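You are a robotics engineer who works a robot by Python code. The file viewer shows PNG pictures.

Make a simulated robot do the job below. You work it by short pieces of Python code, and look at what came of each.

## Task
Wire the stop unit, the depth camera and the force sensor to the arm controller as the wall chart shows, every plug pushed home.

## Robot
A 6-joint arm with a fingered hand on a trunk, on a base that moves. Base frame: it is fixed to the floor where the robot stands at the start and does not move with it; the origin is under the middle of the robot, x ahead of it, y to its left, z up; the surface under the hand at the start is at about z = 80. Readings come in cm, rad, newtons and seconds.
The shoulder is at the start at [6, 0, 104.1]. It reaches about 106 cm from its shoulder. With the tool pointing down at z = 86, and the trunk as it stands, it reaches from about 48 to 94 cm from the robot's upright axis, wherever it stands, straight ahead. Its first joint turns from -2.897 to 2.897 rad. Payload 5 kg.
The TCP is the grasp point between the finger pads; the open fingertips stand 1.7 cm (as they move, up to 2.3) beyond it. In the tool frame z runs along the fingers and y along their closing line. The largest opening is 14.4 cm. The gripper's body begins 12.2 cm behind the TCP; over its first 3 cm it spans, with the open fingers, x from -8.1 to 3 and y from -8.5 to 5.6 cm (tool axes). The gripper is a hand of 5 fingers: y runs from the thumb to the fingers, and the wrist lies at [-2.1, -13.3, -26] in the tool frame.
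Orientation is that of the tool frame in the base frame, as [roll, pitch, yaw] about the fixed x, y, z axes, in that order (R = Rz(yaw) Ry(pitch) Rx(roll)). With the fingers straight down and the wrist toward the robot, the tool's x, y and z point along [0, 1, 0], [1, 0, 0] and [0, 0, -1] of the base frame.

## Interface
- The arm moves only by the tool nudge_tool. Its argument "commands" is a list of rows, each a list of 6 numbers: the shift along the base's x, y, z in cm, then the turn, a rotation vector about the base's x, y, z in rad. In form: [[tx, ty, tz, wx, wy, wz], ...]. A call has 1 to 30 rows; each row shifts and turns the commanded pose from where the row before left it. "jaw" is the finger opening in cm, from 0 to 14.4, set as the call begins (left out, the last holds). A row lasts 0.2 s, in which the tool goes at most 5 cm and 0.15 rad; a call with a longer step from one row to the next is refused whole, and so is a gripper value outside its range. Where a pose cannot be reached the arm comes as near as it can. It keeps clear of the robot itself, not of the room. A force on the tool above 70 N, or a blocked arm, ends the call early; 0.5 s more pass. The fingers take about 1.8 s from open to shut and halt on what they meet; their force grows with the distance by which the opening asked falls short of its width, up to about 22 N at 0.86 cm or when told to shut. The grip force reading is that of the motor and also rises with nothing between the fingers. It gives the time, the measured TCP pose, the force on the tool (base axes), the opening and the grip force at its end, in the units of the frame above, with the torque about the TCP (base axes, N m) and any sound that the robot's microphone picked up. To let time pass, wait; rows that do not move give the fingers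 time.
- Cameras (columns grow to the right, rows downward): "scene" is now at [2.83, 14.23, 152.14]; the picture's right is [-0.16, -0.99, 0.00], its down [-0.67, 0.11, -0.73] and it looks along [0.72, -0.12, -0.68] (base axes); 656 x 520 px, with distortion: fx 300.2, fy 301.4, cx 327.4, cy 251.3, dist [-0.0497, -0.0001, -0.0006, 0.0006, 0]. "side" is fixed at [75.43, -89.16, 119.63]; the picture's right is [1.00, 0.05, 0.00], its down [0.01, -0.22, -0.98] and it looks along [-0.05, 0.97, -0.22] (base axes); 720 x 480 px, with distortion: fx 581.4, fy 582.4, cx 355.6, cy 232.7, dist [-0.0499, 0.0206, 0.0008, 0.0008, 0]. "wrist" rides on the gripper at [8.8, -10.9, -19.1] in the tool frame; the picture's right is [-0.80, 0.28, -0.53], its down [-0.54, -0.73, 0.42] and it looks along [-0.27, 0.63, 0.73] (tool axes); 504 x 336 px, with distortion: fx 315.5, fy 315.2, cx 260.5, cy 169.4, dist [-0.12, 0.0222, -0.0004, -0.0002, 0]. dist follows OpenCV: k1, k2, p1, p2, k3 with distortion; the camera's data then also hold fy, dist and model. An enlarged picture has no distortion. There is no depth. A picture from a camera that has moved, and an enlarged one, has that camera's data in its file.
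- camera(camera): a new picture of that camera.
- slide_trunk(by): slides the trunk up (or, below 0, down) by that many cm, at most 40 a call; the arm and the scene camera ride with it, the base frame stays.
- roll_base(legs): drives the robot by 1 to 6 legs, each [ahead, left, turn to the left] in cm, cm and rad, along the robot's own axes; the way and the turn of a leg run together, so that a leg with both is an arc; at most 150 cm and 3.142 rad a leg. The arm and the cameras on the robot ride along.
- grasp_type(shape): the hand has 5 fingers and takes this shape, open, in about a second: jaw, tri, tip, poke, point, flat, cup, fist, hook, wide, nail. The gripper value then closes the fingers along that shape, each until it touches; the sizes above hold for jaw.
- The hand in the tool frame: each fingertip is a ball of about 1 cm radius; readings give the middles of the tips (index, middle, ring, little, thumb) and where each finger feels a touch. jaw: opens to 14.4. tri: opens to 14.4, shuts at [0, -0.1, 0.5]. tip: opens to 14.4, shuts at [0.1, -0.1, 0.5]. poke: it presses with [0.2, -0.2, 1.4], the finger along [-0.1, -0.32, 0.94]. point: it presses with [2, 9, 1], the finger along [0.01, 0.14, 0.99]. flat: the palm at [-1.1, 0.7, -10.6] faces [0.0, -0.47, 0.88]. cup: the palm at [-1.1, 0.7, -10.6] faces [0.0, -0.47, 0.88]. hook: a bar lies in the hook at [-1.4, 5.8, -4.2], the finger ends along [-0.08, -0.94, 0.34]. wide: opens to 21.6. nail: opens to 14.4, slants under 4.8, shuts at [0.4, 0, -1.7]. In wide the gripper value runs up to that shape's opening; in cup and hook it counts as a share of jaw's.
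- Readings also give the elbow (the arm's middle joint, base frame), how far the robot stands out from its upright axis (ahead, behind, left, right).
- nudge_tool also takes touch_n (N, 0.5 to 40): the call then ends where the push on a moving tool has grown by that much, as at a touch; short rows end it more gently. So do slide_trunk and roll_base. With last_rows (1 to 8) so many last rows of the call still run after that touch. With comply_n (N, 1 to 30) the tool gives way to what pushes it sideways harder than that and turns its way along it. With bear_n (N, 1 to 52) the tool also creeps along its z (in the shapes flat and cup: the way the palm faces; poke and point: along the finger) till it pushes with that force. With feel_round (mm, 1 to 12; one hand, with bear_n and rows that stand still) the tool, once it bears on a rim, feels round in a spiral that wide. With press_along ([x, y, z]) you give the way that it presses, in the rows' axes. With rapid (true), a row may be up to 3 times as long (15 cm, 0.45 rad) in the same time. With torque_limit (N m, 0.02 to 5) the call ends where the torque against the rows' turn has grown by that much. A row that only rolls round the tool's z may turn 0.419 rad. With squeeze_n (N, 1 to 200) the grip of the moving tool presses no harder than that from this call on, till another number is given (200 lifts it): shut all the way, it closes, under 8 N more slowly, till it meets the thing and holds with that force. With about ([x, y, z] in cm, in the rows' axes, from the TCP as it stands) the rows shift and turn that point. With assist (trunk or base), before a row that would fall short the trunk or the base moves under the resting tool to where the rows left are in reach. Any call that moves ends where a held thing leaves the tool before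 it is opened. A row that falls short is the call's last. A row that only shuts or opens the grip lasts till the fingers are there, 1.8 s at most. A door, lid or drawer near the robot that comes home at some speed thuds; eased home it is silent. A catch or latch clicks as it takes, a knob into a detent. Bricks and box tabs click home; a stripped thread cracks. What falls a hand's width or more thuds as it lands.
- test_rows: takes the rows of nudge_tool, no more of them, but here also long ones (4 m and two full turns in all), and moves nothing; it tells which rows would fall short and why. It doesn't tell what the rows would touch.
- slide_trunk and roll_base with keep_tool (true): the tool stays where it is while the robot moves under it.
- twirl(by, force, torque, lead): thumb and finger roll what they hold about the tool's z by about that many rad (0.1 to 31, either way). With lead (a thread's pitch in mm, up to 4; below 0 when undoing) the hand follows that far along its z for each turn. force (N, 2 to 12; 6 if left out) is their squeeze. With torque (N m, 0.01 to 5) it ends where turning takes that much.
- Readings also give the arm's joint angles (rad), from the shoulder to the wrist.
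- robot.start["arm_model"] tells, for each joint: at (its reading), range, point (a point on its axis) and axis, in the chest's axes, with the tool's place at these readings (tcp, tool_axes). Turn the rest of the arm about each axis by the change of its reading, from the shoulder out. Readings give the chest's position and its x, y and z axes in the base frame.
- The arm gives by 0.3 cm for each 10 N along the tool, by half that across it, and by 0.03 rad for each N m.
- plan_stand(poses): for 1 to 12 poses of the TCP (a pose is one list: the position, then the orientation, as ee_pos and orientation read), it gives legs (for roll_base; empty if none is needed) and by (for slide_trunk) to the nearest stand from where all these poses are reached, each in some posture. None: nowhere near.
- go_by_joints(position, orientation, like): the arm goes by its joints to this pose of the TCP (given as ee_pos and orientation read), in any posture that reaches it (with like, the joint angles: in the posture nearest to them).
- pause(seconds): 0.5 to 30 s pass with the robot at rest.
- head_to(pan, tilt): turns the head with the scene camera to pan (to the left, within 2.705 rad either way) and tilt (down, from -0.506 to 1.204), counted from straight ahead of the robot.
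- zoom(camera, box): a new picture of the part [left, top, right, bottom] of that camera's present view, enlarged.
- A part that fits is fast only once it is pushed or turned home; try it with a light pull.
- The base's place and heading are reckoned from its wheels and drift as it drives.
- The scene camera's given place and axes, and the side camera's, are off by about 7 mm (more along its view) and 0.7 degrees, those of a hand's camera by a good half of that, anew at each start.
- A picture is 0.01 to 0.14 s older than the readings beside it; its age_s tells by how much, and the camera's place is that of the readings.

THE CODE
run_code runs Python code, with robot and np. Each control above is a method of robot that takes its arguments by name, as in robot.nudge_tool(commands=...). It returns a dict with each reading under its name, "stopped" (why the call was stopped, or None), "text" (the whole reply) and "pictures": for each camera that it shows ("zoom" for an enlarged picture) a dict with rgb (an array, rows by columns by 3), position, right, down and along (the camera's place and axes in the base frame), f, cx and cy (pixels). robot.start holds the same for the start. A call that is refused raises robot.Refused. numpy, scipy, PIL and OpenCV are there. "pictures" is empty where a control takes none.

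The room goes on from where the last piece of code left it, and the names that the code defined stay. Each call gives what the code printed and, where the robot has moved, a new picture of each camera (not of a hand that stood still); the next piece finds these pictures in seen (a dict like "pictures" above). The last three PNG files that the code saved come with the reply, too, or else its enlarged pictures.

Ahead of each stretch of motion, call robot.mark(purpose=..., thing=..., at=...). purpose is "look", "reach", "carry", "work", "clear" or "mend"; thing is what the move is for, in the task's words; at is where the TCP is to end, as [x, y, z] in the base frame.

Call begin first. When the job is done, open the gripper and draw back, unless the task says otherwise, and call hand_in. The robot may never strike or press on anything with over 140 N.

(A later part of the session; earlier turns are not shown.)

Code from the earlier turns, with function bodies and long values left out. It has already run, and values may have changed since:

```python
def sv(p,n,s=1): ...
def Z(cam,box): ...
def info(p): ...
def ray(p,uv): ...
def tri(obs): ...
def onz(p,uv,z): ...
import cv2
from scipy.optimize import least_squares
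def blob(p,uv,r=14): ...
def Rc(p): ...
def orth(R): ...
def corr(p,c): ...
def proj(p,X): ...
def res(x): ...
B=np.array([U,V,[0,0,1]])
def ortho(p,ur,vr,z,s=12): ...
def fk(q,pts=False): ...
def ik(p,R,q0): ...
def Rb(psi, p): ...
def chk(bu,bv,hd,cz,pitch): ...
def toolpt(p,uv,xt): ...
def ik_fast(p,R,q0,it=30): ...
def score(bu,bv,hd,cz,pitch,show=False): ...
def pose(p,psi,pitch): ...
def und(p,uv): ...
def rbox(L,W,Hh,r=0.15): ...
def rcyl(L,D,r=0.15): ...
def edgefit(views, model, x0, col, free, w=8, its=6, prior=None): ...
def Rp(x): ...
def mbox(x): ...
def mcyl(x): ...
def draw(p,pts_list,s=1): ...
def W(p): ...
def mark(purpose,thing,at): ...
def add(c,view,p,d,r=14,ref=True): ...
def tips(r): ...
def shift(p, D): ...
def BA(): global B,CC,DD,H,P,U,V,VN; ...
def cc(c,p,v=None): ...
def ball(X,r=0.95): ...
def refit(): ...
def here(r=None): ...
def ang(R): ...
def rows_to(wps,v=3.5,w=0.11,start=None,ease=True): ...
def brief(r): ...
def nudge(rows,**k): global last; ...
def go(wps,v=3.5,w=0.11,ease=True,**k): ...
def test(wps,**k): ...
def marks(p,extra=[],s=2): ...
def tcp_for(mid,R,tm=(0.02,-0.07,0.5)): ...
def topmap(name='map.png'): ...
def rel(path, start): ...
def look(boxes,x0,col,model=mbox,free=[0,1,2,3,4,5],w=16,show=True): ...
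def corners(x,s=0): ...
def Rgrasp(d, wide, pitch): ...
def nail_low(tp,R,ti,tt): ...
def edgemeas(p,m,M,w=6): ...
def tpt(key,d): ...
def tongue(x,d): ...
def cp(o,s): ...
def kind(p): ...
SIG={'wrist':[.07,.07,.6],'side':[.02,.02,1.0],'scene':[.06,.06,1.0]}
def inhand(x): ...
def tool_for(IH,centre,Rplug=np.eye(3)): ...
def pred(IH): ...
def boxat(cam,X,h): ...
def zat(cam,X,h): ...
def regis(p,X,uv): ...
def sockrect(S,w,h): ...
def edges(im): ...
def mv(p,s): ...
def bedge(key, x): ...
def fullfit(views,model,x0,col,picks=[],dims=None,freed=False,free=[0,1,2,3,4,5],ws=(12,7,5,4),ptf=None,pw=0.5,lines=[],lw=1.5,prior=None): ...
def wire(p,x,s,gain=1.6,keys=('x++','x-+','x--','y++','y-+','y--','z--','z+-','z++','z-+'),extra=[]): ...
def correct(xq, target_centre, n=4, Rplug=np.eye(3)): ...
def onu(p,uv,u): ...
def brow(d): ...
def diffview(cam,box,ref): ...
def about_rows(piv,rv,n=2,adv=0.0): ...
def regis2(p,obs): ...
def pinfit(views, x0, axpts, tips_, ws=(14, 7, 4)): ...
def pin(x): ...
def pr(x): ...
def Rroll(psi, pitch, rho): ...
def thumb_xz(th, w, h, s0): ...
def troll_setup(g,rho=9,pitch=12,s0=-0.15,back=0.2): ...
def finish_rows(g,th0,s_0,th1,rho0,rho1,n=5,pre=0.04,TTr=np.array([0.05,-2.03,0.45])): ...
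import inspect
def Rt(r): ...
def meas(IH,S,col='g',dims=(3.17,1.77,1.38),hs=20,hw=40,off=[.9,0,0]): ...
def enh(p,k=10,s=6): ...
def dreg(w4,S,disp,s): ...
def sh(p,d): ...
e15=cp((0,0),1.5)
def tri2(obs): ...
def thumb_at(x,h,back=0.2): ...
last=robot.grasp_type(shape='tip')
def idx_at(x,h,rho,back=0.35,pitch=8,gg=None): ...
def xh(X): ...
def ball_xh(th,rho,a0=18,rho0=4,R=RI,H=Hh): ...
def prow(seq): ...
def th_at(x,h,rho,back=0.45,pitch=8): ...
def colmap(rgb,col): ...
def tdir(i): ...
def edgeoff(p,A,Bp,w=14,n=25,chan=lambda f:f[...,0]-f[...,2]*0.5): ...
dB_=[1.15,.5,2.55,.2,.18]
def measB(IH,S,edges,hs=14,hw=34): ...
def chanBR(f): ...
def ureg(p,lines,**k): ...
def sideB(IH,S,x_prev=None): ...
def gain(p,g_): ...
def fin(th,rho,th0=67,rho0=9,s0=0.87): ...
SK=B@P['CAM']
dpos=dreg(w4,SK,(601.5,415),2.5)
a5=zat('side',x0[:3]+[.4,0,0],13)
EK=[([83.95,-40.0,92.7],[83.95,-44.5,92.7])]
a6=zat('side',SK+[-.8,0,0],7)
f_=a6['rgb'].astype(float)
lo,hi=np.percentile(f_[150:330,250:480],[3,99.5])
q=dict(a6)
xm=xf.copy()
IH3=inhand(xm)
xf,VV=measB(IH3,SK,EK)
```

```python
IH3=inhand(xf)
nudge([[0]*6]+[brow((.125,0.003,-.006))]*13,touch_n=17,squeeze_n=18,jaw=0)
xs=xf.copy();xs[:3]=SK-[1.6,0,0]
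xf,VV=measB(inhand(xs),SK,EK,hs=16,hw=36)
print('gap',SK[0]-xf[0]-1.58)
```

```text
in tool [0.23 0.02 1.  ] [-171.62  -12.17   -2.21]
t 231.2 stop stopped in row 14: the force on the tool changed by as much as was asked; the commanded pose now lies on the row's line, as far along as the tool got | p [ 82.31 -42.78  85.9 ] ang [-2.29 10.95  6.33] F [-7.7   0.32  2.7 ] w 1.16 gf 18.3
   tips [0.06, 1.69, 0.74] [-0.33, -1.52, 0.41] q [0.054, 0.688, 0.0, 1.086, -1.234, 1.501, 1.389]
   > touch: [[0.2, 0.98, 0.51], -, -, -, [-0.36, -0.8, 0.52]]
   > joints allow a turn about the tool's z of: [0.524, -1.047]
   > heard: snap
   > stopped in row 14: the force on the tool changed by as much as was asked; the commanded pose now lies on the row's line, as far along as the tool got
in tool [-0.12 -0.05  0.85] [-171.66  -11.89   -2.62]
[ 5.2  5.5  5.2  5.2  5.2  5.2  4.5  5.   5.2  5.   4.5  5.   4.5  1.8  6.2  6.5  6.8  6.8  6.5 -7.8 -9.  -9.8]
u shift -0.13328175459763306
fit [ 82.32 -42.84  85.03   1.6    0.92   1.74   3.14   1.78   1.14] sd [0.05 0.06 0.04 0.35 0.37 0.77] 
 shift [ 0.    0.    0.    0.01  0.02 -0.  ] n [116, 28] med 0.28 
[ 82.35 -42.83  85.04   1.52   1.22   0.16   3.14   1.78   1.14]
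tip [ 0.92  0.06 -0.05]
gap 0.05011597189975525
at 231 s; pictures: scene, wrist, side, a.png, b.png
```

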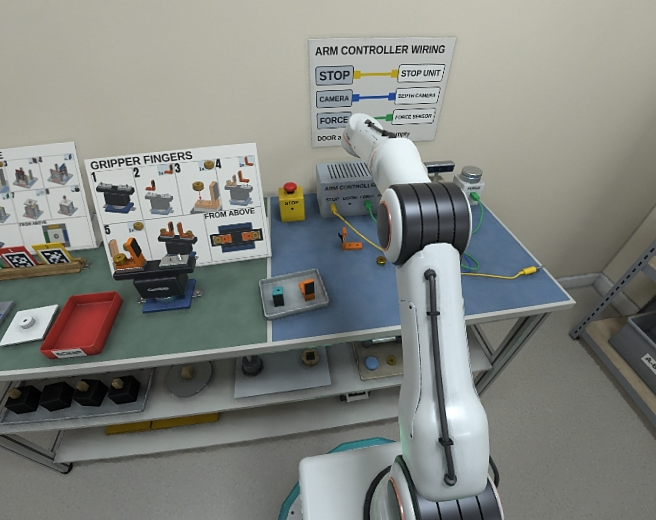

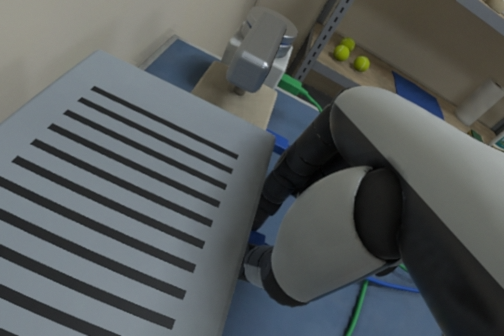

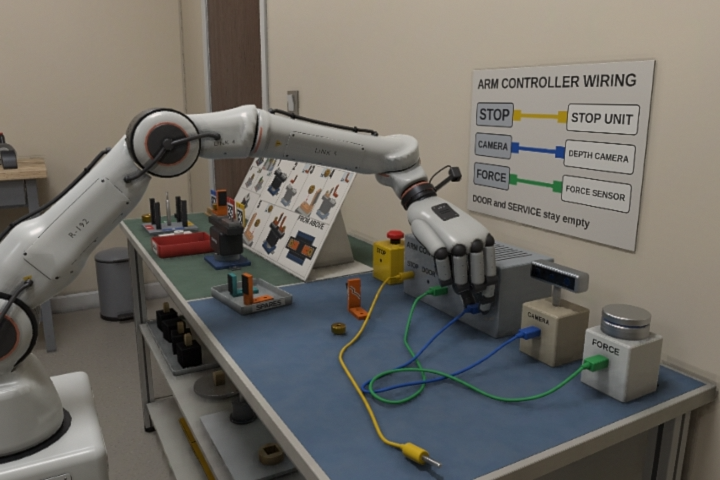

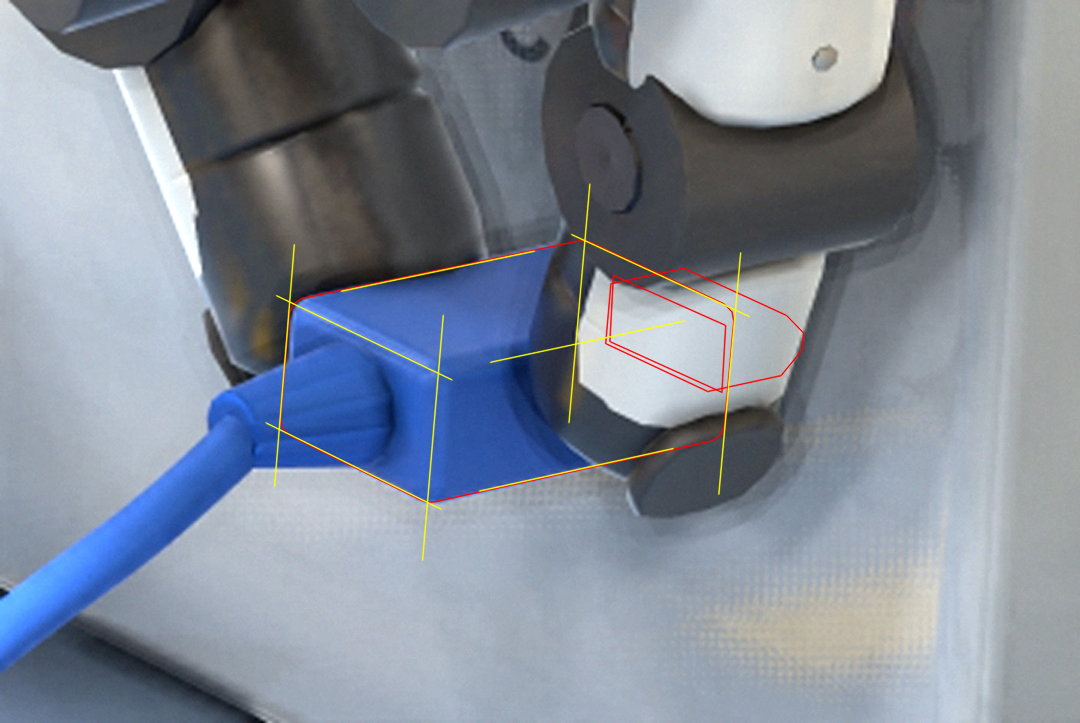

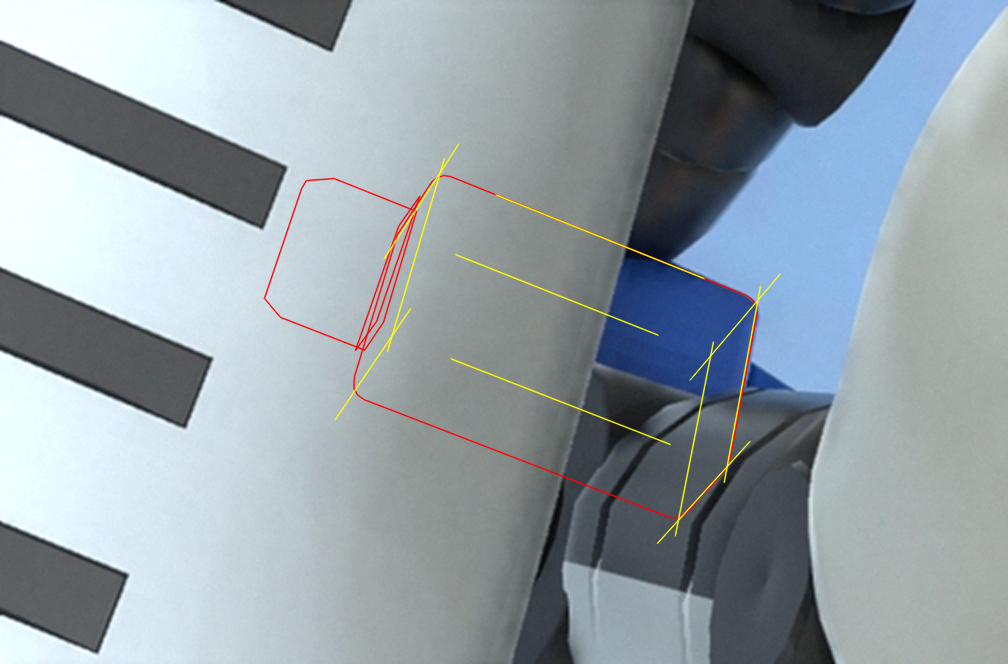

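```python
mark('work','light pull on blue plug in CAMERA',here()[0]+[-.55,0,0])
nudge([brow((-.19,0,0.02))]*3+[[0]*6]*3)
print(B@np.array(last['mean force']))
xf,VV=measB(inhand(xf),SK,EK,hs=16,hw=36)
print('gap',SK[0]-xf[0]-1.58)
s_=zat('side',np.array([62,-50,81.]),100);sv(gain(s_,1.6),'b.png',1.5)
s2=zat('side',np.array([75,0,95.]),90);sv(gain(s2,1.5),'c.png',1.5)
```

```text
t 232.7 stop None | p [ 81.96 -42.76  85.87] ang [-1.73 11.3   6.5 ] F [ 8.38  0.78 -1.3 ] w 1.17 gf 18.0
   tips [0.18, 1.7, 0.59] [-0.13, -1.56, 0.36] q [0.054, 0.663, 0.0, 1.126, -1.232, 1.475, 1.41]
   > mean force: [5.77, 3.38, -0.17]
   > touch: [[0.25, 1.05, 0.56], -, -, -, [-0.06, -0.75, 0.49]]
   > joints allow a turn about the tool's z of: [0.524, -1.047]
[ 6.68 -0.19 -0.17]
in tool [ 0.19 -0.02  0.89] [-171.2   -11.81   -3.63]
[  7.8   7.8   7.8   7.5   8.    8.5  -2.2  -1.8   5.8   9.2   1.5   8.5   8.5   8.2   8.8   9.2   8.5   9.  -15.5 -16.    8.8]
u shift -0.21025915693558242
fit [ 82.32 -42.76  84.95   0.9   -0.83   1.21   3.14   1.78   1.14] sd [0.05 0.06 0.04 0.45 0.46 0.77] 
 shift [-0.    0.   -0.   -0.01 -0.06  0.  ] n [102, 27] med 0.26 
[ 82.32 -42.84  85.03   1.6    0.92   1.74   3.14   1.78   1.14]
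tip [ 0.92  0.12 -0.06]
gap 0.05189406647245498
at 233 s; pictures: scene, wrist, side, a.png, b.png, c.png
```

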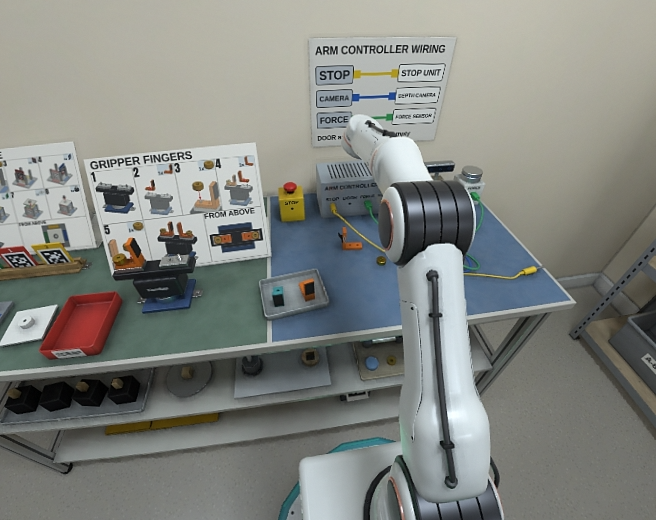

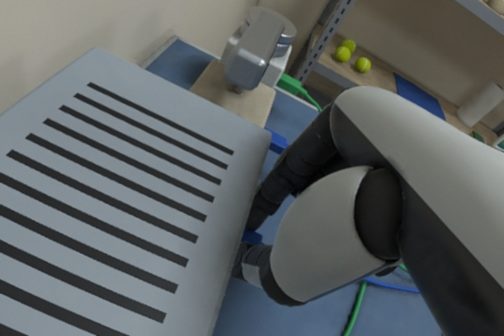

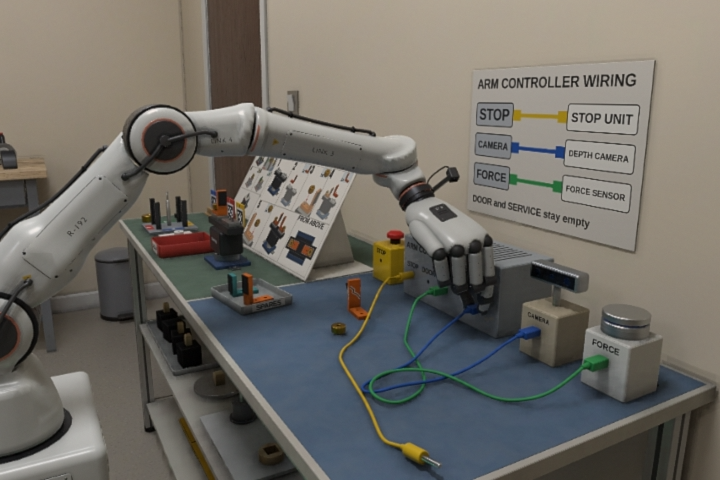

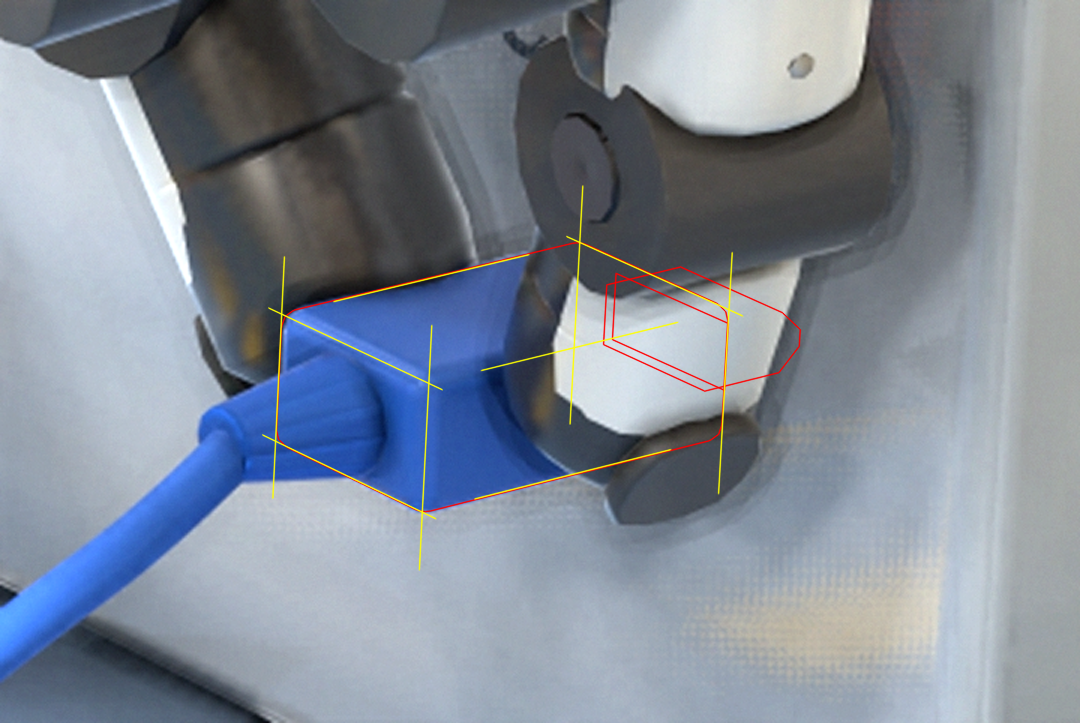

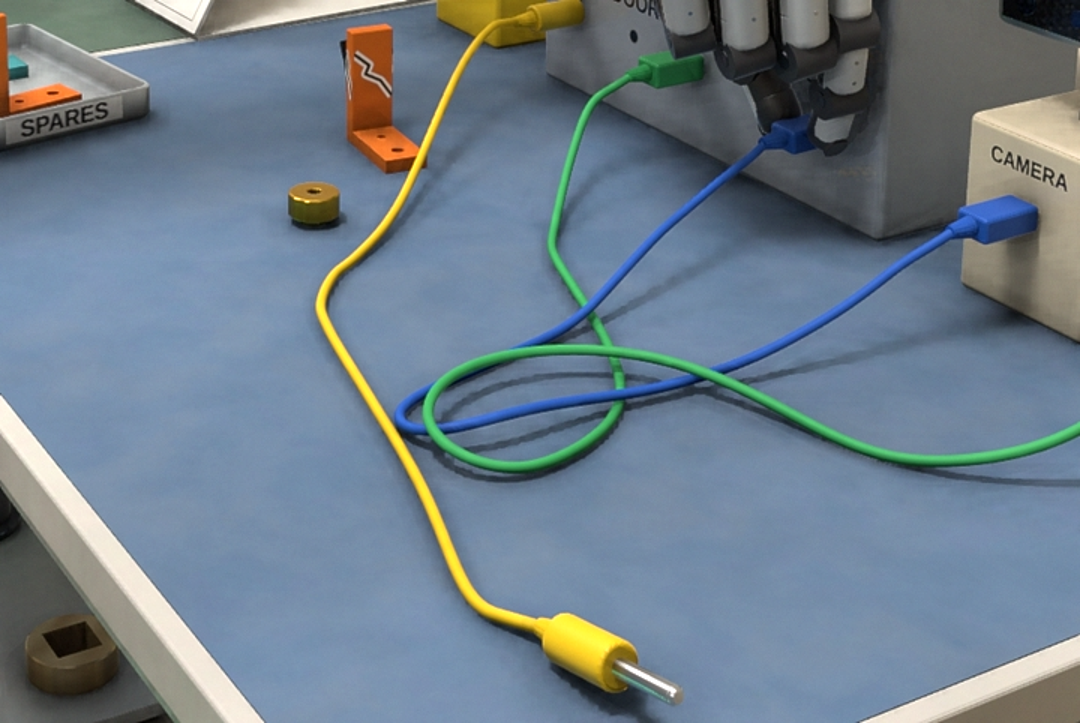

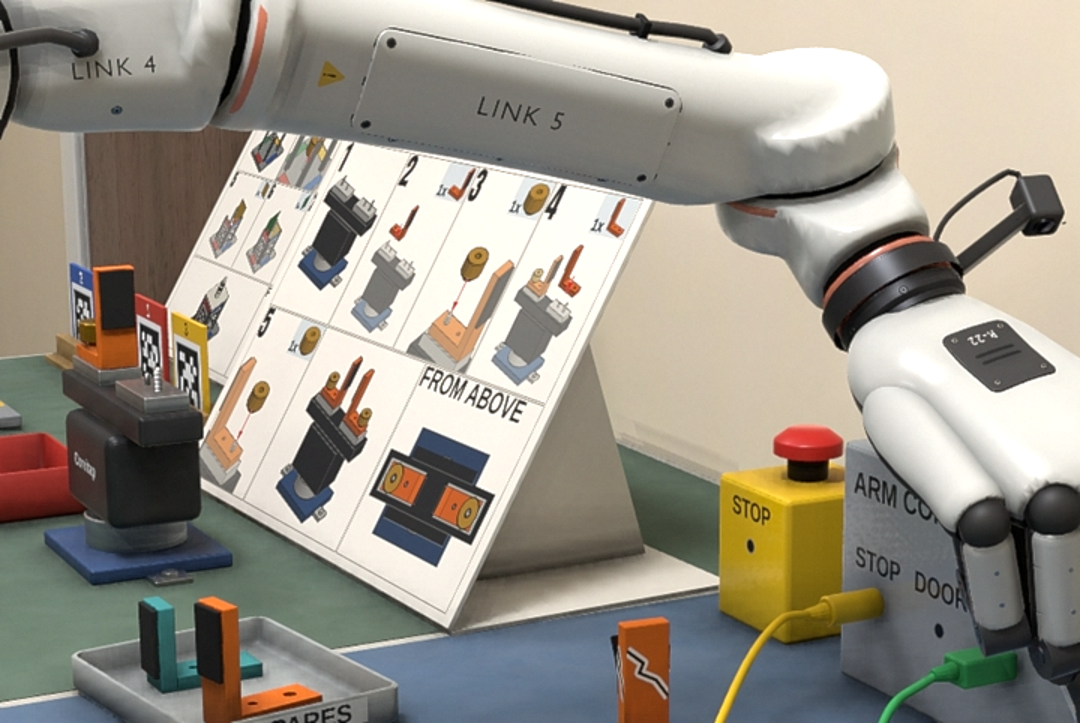

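```python
sc=cc('scene',Z('scene',[215,125,345,275]));sv(gain(sc,1.2),'a.png',1.6)
print(sc['rgb'].shape)
ya=np.array([52.6,-67.0,80.87,0,0,-80,3.25,1.62])
V2=[zat('side',ya[:3],34),zat('scene',ya[:3],14)]
xy,VV,_=fullfit(V2,mcyl,ya,'y',free=[0,1,5],ws=(60,40,25,15,9,5))
sv(np.hstack([cv2.resize(draw(gain(p,1.5),[mcyl(xy),pin(xy)],1),(660,480)) for p in VV]),'b.png')
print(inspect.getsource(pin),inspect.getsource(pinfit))
```

```text
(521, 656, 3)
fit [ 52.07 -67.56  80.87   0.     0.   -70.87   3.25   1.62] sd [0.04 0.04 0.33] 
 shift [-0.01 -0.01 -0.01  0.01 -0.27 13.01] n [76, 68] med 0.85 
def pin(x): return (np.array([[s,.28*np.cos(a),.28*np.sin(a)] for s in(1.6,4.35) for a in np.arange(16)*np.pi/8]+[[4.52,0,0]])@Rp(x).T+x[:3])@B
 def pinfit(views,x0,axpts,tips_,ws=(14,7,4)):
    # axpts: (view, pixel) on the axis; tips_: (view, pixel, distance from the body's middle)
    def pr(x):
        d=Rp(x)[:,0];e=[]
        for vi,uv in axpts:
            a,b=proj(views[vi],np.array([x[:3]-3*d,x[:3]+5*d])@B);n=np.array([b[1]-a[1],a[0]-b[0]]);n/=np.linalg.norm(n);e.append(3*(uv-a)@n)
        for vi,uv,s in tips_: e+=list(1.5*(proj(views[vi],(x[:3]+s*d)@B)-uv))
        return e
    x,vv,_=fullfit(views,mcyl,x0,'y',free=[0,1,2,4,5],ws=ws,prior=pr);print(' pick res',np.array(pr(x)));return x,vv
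at 233 s; pictures: a.png, b.png
```

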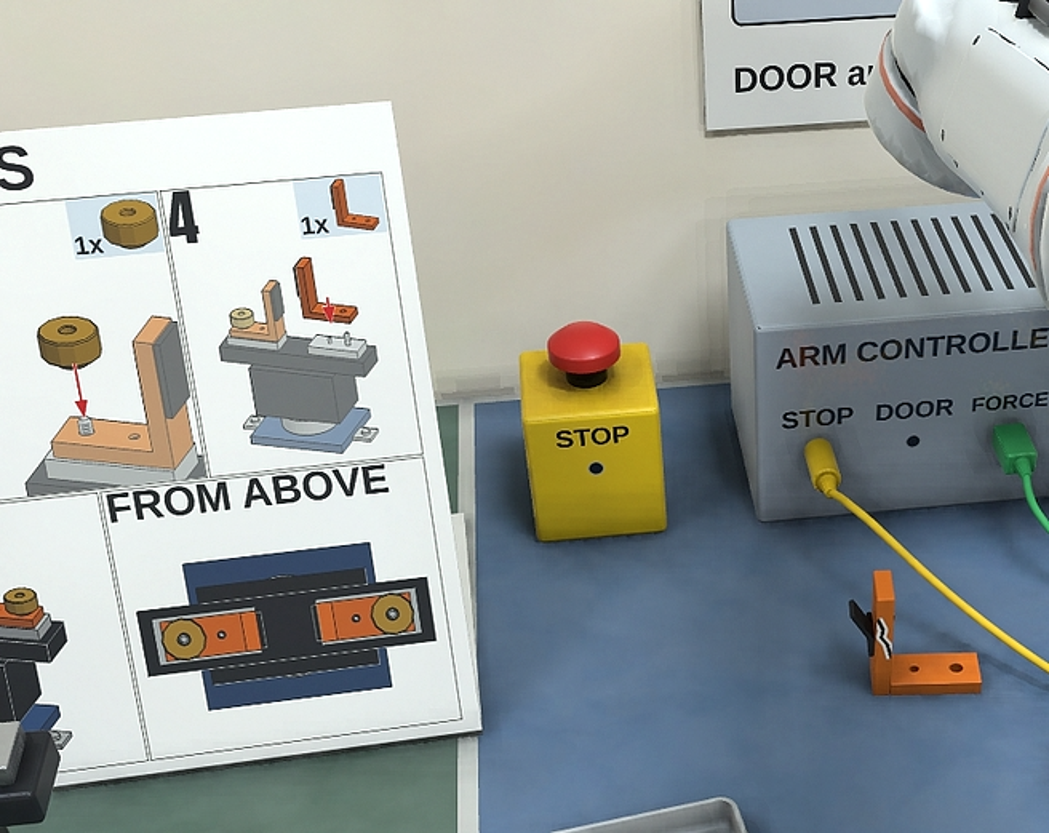

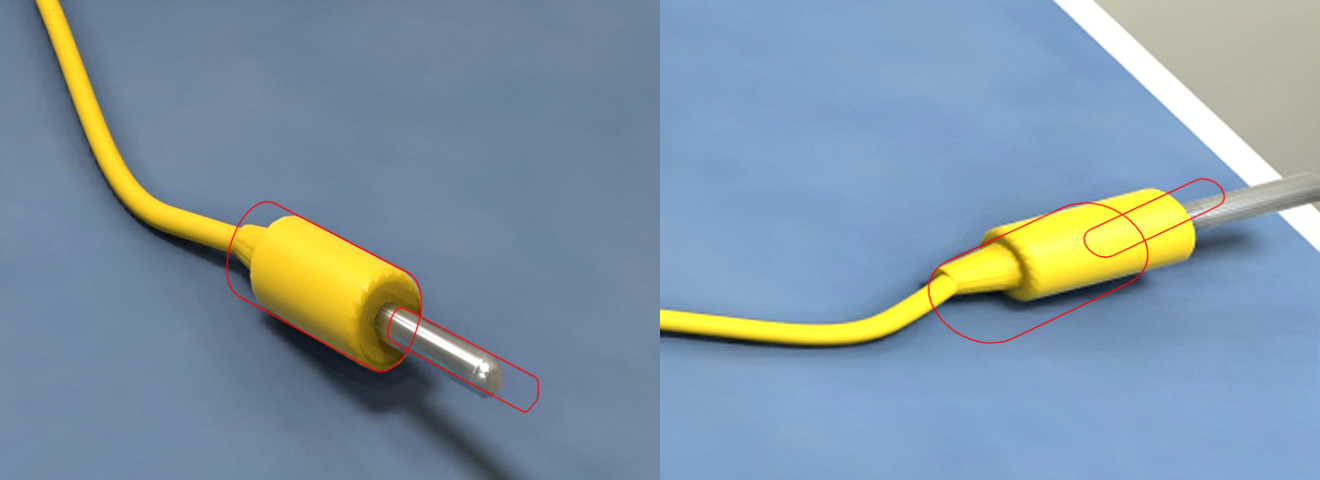

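```python
def rs(p,X,Y): h,w=p['rgb'].shape[:2];return np.array([(X+.5)*w/660-.5,(Y+.5)*h/480-.5])
f1,r1=tri2([(V2[0],rs(V2[0],390,318)),(V2[1],rs(V2[1],520,217))]);f2,r2=tri2([(V2[0],rs(V2[0],240,237)),(V2[1],rs(V2[1],287,278))])
print(f1,r1,f2,r2);d=(f1-f2)/np.linalg.norm(f1-f2)
ya=np.r_[f1-1.62*d,0,-np.degrees(np.arcsin(d[2])),np.degrees(np.arctan2(d[1],d[0])),3.25,1.62];print(ya)
V2=[zat('side',ya[:3]+d,34),zat('scene',ya[:3]+d,15)]
SIG['scene']=[.08,.08,.05]
xy,VV,_=fullfit(V2,mcyl,ya,'y',free=[0,1,2,4,5],ws=(20,12,7,5))
sv(np.hstack([cv2.resize(draw(gain(p,1.5),[mcyl(xy),pin(xy)],1),(660,480)) for p in VV]),'b.png')
e16=cp((0,0),1.6)
bot,r=tri2([(sc,e16(481,733)),(s2,e15(450,630))]);print('sign bottom right',bot,r)
# top corner: scene pixel and the side view's edge line
def f(X):
    q=proj(s2,W(X));a_,b_=e15(450,630),e15(652,200);n=np.array([b_[1]-a_[1],a_[0]-b_[0]]);n/=np.linalg.norm(n)
    return np.r_[proj(sc,W(X))-e16(391,101),(q-a_)@n]
top=least_squares(f,[80,0,105]);print('sign top right',top.x,top.fun)
print('button',tri2([(sc,e16(584,335)),(s2,e15(808,430))]))
print('stop box front top corners',tri2([(sc,e16(524,421)),(s2,e15(722,473))]),tri2([(sc,e16(659,409)),(s2,e15(786,503))]))
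print('socket',tri2([(sc,e16(596,468)),(s2,e15(751,546))]),B@P['stopU'])
```

```text
[ 51.8  -70.    81.82] [ 2.1 -2.1  0.3  3.6] [ 51.67 -65.57  80.78] [ 2.3 -2.3  0.3  3.8]
[ 51.75 -68.43  81.45   0.   -13.15 -88.35   3.25   1.62]
fit [ 52.18 -67.76  80.84   0.   -13.4  -88.89   3.25   1.62] sd [0.15 0.21 0.17 0.36 0.38] 
 shift [ 0.01  0.   -0.01 -0.77  0.16 -0.03] n [92, 118] med 0.17 
sign bottom right [68.43 -1.22 80.36] [-0.1 -1.2 -0.8  1. ]
sign top right [ 83.28  -0.58 106.6 ] [ 0.  0. -0.]
button (array([87.64, -8.37, 91.34]), array([ 0. , -0.6, -0.3,  0.5]))
stop box front top corners (array([84.17, -4.68, 88.41]), array([ 0. , -1. , -0.5,  0.9])) (array([ 83.97, -12.  ,  88.44]), array([-0. ,  0.7,  0.3, -0.6]))
socket (array([84.01, -8.29, 85.01]), array([-0. , -0.2, -0.1,  0.2])) [83.94 -8.34 85.05]
at 233 s; pictures: b.png
```

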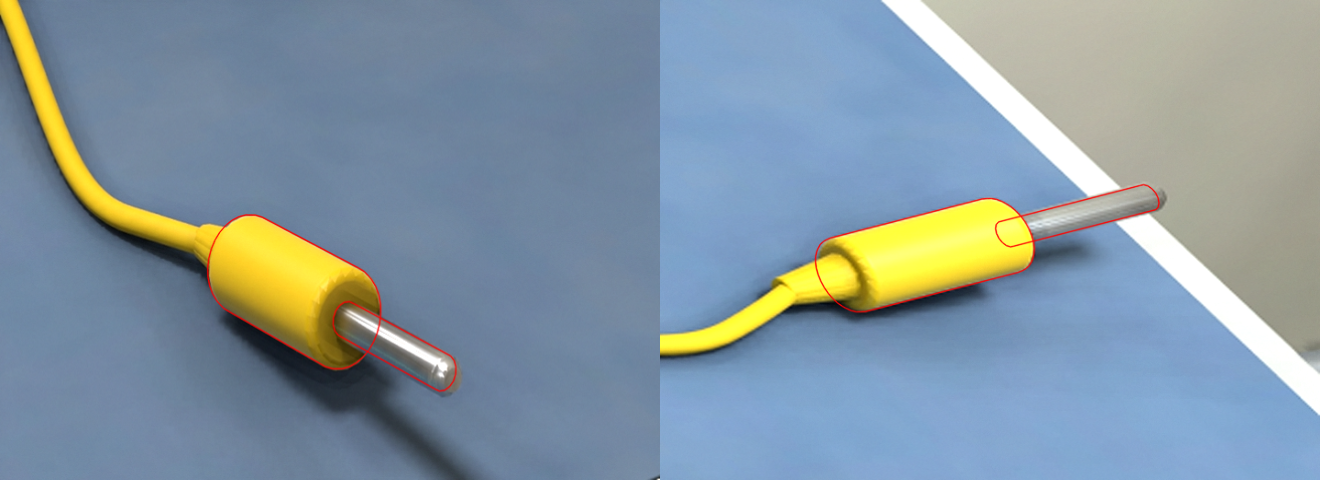

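```python
SS=B@P['stopU']
ya=np.array([51.9,-68.2,81.22,0,-13.3,-88.5,3.25,1.62])
p_,R_=here()
for hd,pt_ in ((-88,28),(-88,15),(-70,28),(92,-10)):
    Rk=Rb(hd,pt_);pk=tcp_for(ya[:3],Rk)
    print('--- heading',hd,'pitch',pt_)
    mid_h=-40 if hd<0 else 45
    test([(p_+[-2,0,6],R_),(np.array([66,-56,93.]),Rb(mid_h,18)),(pk+[0,0,6],Rk),(pk,Rk)])
for rho,pt_ in ((25,18),(20,20),(30,15)):
    Ri=Rroll(0,pt_,rho);pi_=tcp_for(SS-[2.0,0,0],Ri)
    print('--- ins',rho,pt_);test([(p_+[-5,0,8],R_),(pi_+[-4,0,0],Ri),(pi_,Ri)])
    for nm,q in dict(cam=[8.8,-10.9,-19.1],wrist=[-2.1,-13.3,-26],b1=[3,-8.5,-12.2],b2=[-8.1,-8.5,-12.2],b3=[3,5.6,-12.2]).items(): print('  ',nm,pi_+Ri@np.array(q))
print(robot.start['arm_model'])
```

```text
--- heading -88 pitch 28
every row is in reach
fingertips at the last pose, as now bent (base frame): [[78.6, -31.7, 81.3], [77.3, -26.1, 88.5], [76.1, -23.7, 88.3], [75.2, -22.1, 88.1], [81.2, -29.5, 81.4]]
--- heading -88 pitch 15
every row is in reach
fingertips at the last pose, as now bent (base frame): [[78.6, -31.7, 81.3], [78.2, -27.5, 89.5], [77.1, -25.2, 89.9], [76.2, -23.6, 90.1], [81.2, -29.5, 81.4]]
--- heading -70 pitch 28
every row is in reach
fingertips at the last pose, as now bent (base frame): [[79.1, -32.0, 81.3], [76.0, -27.1, 88.5], [74.2, -25.3, 88.3], [72.9, -24.0, 88.1], [80.8, -29.2, 81.4]]
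--- heading 92 pitch -10
every row is in reach
fingertips at the last pose, as now bent (base frame): [[81.4, -29.4, 81.2], [79.6, -30.4, 90.2], [80.6, -32.4, 91.6], [81.3, -33.8, 92.6], [78.8, -31.5, 81.4]]
--- ins 25 18
every row is in reach
fingertips at the last pose, as now bent (base frame): [[74.8, 34.9, 84.4], [72.2, 31.4, 92.5], [69.9, 30.2, 92.8], [68.3, 29.3, 93.0], [73.0, 37.3, 85.9]]
   cam [ 84.24  -7.55 108.98]
   wrist [ 71.74  -6.72 112.89]
   b1 [ 80.85  -6.19 100.39]
   b2 [70.3  -4.74 97.28]
   b3 [ 80.85 -18.97  94.43]
--- ins 20 20
every row is in reach
fingertips at the last pose, as now bent (base frame): [[74.8, 34.9, 84.5], [71.6, 31.9, 92.6], [69.3, 30.7, 92.8], [67.6, 29.9, 93.0], [72.9, 37.3, 85.7]]
   cam [ 83.49  -5.49 108.88]
   wrist [ 70.89  -4.18 112.29]
   b1 [ 80.4   -4.85 100.1 ]
   b2 [69.97 -3.55 96.53]
   b3 [ 80.4  -18.1   95.28]
--- ins 30 15
every row is in reach
fingertips at the last pose, as now bent (base frame): [[74.8, 35.0, 84.2], [72.9, 31.0, 92.3], [70.7, 29.7, 92.8], [69.1, 28.8, 93.1], [73.0, 37.2, 86.0]]
   cam [ 85.35  -9.56 108.83]
   wrist [ 73.04  -9.41 113.35]
   b1 [ 81.54  -7.56 100.55]
   b2 [70.81 -6.12 98.07]
   b3 [ 81.54 -19.77  93.5 ]
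{'at': [0.18431, -0.27663, 0.0, 1.80066, -0.18186, 1.15401, -0.53634], 'range': [[-2.86234, 2.86234], [-1.46608, 2.05949], [0.0, 0.0], [0.03491, 2.56563], [-2.86234, 2.86234], [-2.86234, 2.86234], [-3.00197, 3.00197]], 'point': [[5.96, -0.03, -17.14], [5.96, -0.03, 0.03], [3.1, 0.5, 10.23], [0.15, 1.04, 35.12], [12.86, -1.33, 39.65], [40.25, -6.44, 40.96], [44.47, -6.44, 35.37]], 'axis': [[0.0004, 0.0003, -1.0], [0.1833, 0.9831, 0.0004], [0.0, 0.0, 0.0], [0.1833, 0.9831, 0.0004], [0.982, -0.1831, 0.0471], [0.6545, 0.7443, -0.1326], [0.6022, 0.0002, -0.7983]], 'slides': [False, False, False, False, False, False, False], 'tcp': [53.6, -4.31, 14.95], 'tool_axes': [[0.0, 1.0, 0.0003], [1.0, 0.0, 0.0005], [0.0005, 0.0003, -1.0]]}
at 233 s; pictures: scene, wrist, side
```

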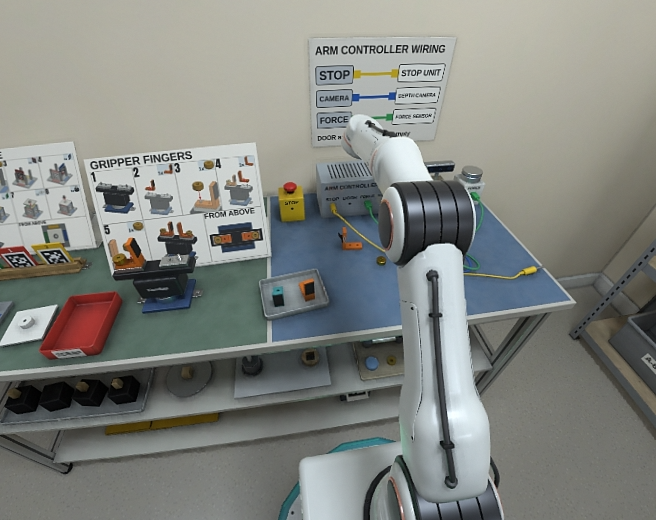

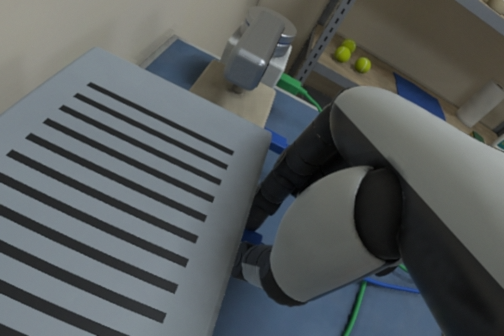

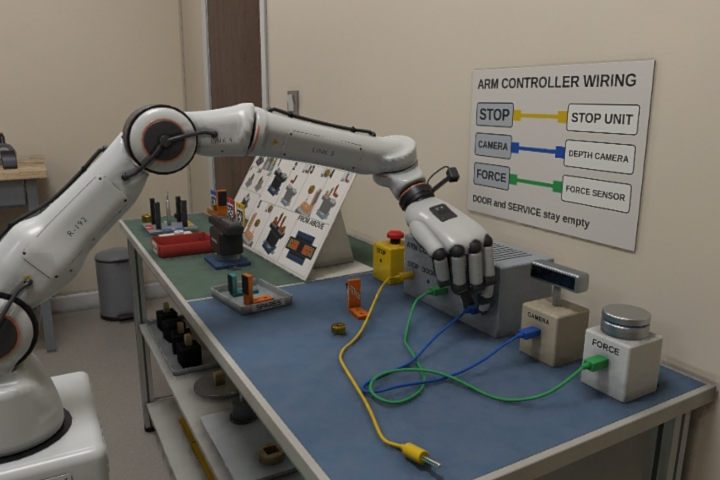

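```python
import inspect
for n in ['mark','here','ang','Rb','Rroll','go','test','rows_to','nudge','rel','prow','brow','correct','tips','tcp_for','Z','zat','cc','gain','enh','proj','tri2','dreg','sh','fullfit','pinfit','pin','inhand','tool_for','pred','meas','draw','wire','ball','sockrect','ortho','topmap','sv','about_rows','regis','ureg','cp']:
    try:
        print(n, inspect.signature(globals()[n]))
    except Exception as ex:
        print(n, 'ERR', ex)
p,R=here(); print(p, ang(R))
print(last['text'])
print(ya, SS)
```

```text
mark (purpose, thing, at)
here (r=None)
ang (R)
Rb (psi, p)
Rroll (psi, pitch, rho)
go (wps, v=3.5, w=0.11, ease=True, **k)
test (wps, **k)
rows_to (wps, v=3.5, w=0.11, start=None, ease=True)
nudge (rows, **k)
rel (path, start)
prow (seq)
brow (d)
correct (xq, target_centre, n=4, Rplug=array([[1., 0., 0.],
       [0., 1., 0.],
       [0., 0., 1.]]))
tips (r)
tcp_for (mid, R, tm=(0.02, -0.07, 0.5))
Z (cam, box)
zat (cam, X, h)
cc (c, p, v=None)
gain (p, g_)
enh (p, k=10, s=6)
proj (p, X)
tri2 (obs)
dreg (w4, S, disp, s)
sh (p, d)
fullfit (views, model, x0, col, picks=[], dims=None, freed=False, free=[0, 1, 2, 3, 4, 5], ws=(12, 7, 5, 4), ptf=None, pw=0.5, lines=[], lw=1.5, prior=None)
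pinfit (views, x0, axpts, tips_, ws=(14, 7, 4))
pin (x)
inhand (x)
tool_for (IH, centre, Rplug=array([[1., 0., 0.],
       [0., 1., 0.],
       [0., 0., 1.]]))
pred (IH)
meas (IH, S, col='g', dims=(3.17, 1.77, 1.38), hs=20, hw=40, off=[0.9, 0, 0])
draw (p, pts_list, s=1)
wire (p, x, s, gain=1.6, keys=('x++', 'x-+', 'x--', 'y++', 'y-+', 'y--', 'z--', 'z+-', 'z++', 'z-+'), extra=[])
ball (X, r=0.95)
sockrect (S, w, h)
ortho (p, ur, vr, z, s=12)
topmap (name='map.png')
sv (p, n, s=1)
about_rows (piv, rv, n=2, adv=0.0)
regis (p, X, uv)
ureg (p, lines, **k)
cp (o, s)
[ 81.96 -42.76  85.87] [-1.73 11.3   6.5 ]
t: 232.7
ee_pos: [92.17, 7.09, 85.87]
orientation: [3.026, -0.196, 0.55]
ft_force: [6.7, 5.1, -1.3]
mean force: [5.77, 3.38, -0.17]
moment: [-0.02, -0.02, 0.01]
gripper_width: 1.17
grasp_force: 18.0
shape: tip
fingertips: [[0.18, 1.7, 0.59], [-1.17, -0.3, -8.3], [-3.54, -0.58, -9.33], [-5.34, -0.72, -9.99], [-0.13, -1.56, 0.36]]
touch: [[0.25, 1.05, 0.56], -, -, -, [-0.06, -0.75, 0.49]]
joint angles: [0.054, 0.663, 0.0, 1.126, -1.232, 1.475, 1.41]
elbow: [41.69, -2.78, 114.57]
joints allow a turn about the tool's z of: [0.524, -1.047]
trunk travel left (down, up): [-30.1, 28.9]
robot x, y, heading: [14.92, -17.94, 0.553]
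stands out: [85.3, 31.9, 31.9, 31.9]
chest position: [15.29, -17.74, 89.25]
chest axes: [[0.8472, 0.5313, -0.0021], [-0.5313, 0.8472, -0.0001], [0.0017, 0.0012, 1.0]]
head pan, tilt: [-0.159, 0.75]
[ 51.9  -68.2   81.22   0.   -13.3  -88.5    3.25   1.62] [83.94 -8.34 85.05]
at 233 s; pictures: none, as the robot has not moved
```

```python
sc=robot.camera(camera='scene')['pictures']['scene']
sd=robot.camera(camera='side')['pictures']['side']
sv(sc,'sc.png',2); sv(sd,'sd.png',2)
topmap()
```

```text
at 233 s; pictures: sc.png, sd.png, map.png
```

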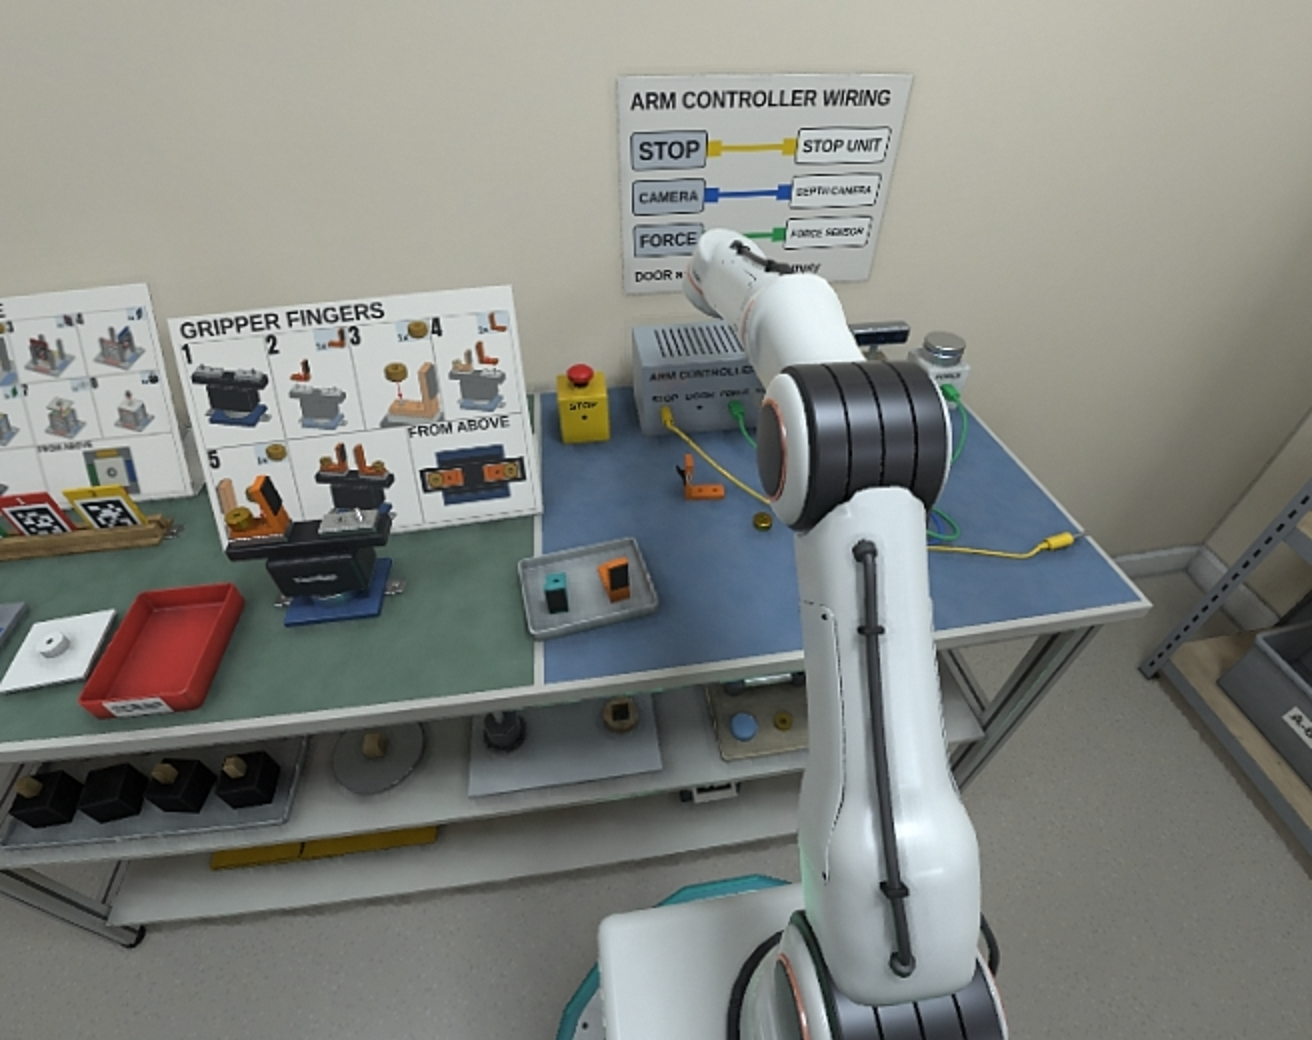

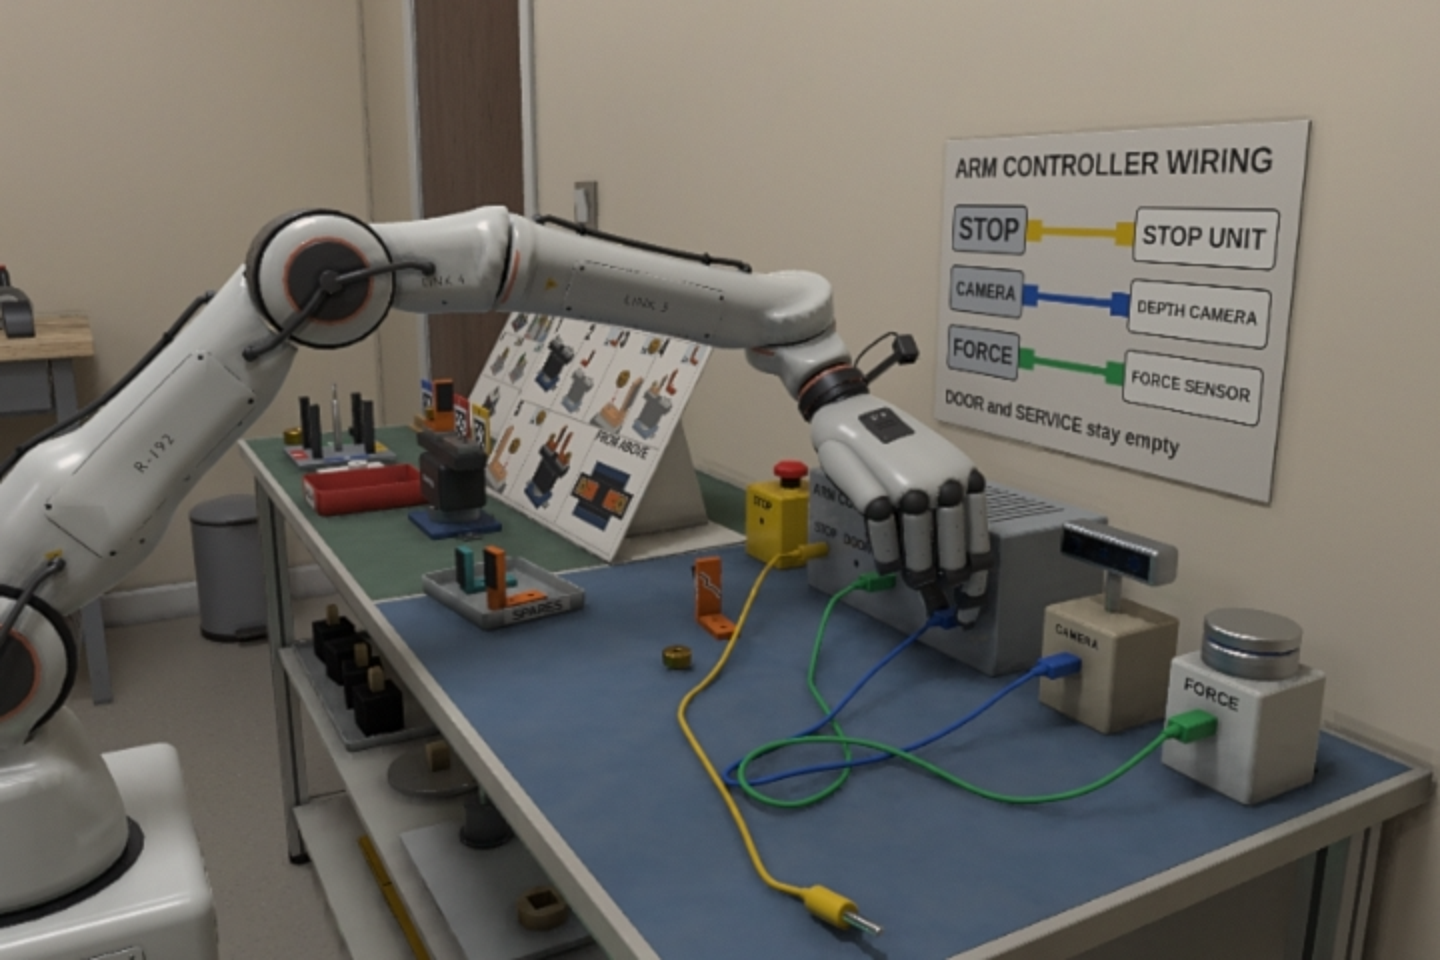

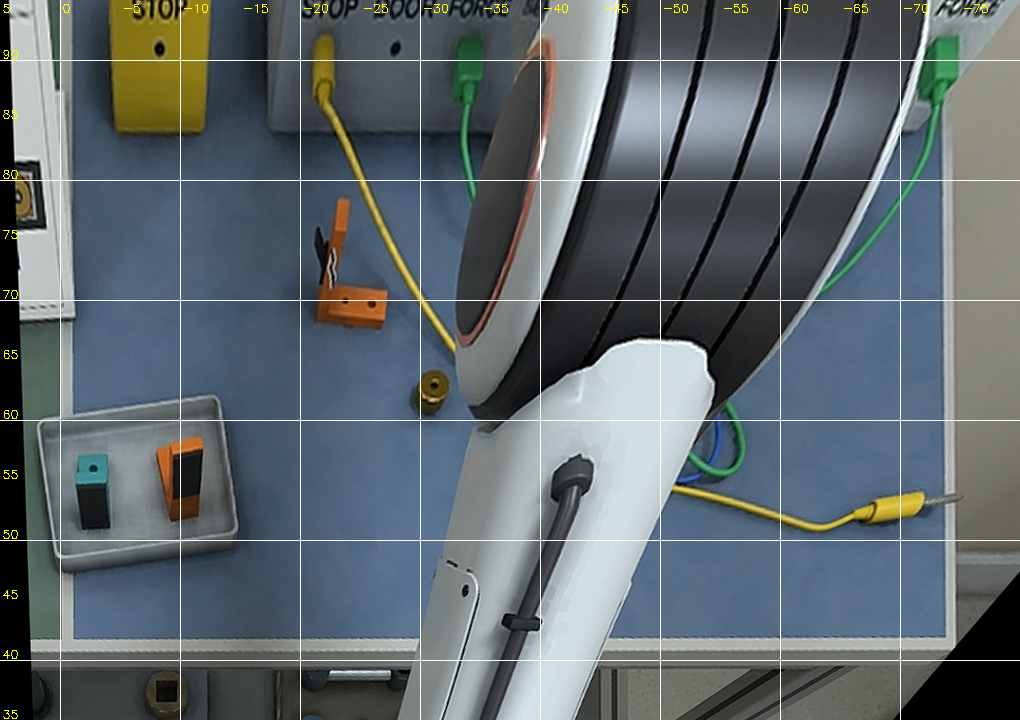

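```python
print(brow((0.2,0,0)))
p,R=here()
for pk in (28,31,34):
    Rk=Rb(-88,pk)
    mid=np.array([51.9,-67.85,81.25])
    tc=tcp_for(mid,Rk)
    wps=[(p+np.array([0.1,0,3.0]),R),(np.array([77,-45,92.]),Rb(-8,14)),(np.array([66,-56,93.]),Rb(-42,20)),(np.array([54,-64.5,89.]),Rb(-80,pk-2)),(tc+np.array([0,1.2,3.6]),Rk),(tc,Rk)]
    print(pk,tc); r=test(wps); print(r if isinstance(r,str) else (r['text'] if r else ''))
print(Rb(0,20))
print(len(rows_to(wps)))
```

```text
[0.1697057074076575, 0.1058299242807371, 0.0, 0.0, 0.0, 0.0]
28 [ 51.82 -67.6   81.68]
every row is in reach
fingertips at the last pose, as now bent (base frame): [[78.5, -31.4, 81.3], [77.1, -25.8, 88.5], [75.9, -23.5, 88.3], [75.0, -21.8, 88.1], [81.0, -29.2, 81.4]]

31 [ 51.82 -67.58  81.67]
every row is in reach
fingertips at the last pose, as now bent (base frame): [[78.5, -31.4, 81.4], [76.9, -25.5, 88.3], [75.7, -23.2, 87.9], [74.9, -21.5, 87.6], [81.0, -29.2, 81.4]]

34 [ 51.82 -67.56  81.65]
every row is in reach
fingertips at the last pose, as now bent (base frame): [[78.5, -31.4, 81.4], [76.7, -25.2, 88.0], [75.5, -22.9, 87.5], [74.7, -21.3, 87.1], [81.0, -29.2, 81.4]]

[[ 0.94  0.    0.34]
 [ 0.   -1.    0.  ]
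 [ 0.34  0.   -0.94]]
19
at 233 s; pictures: scene, wrist, side
```

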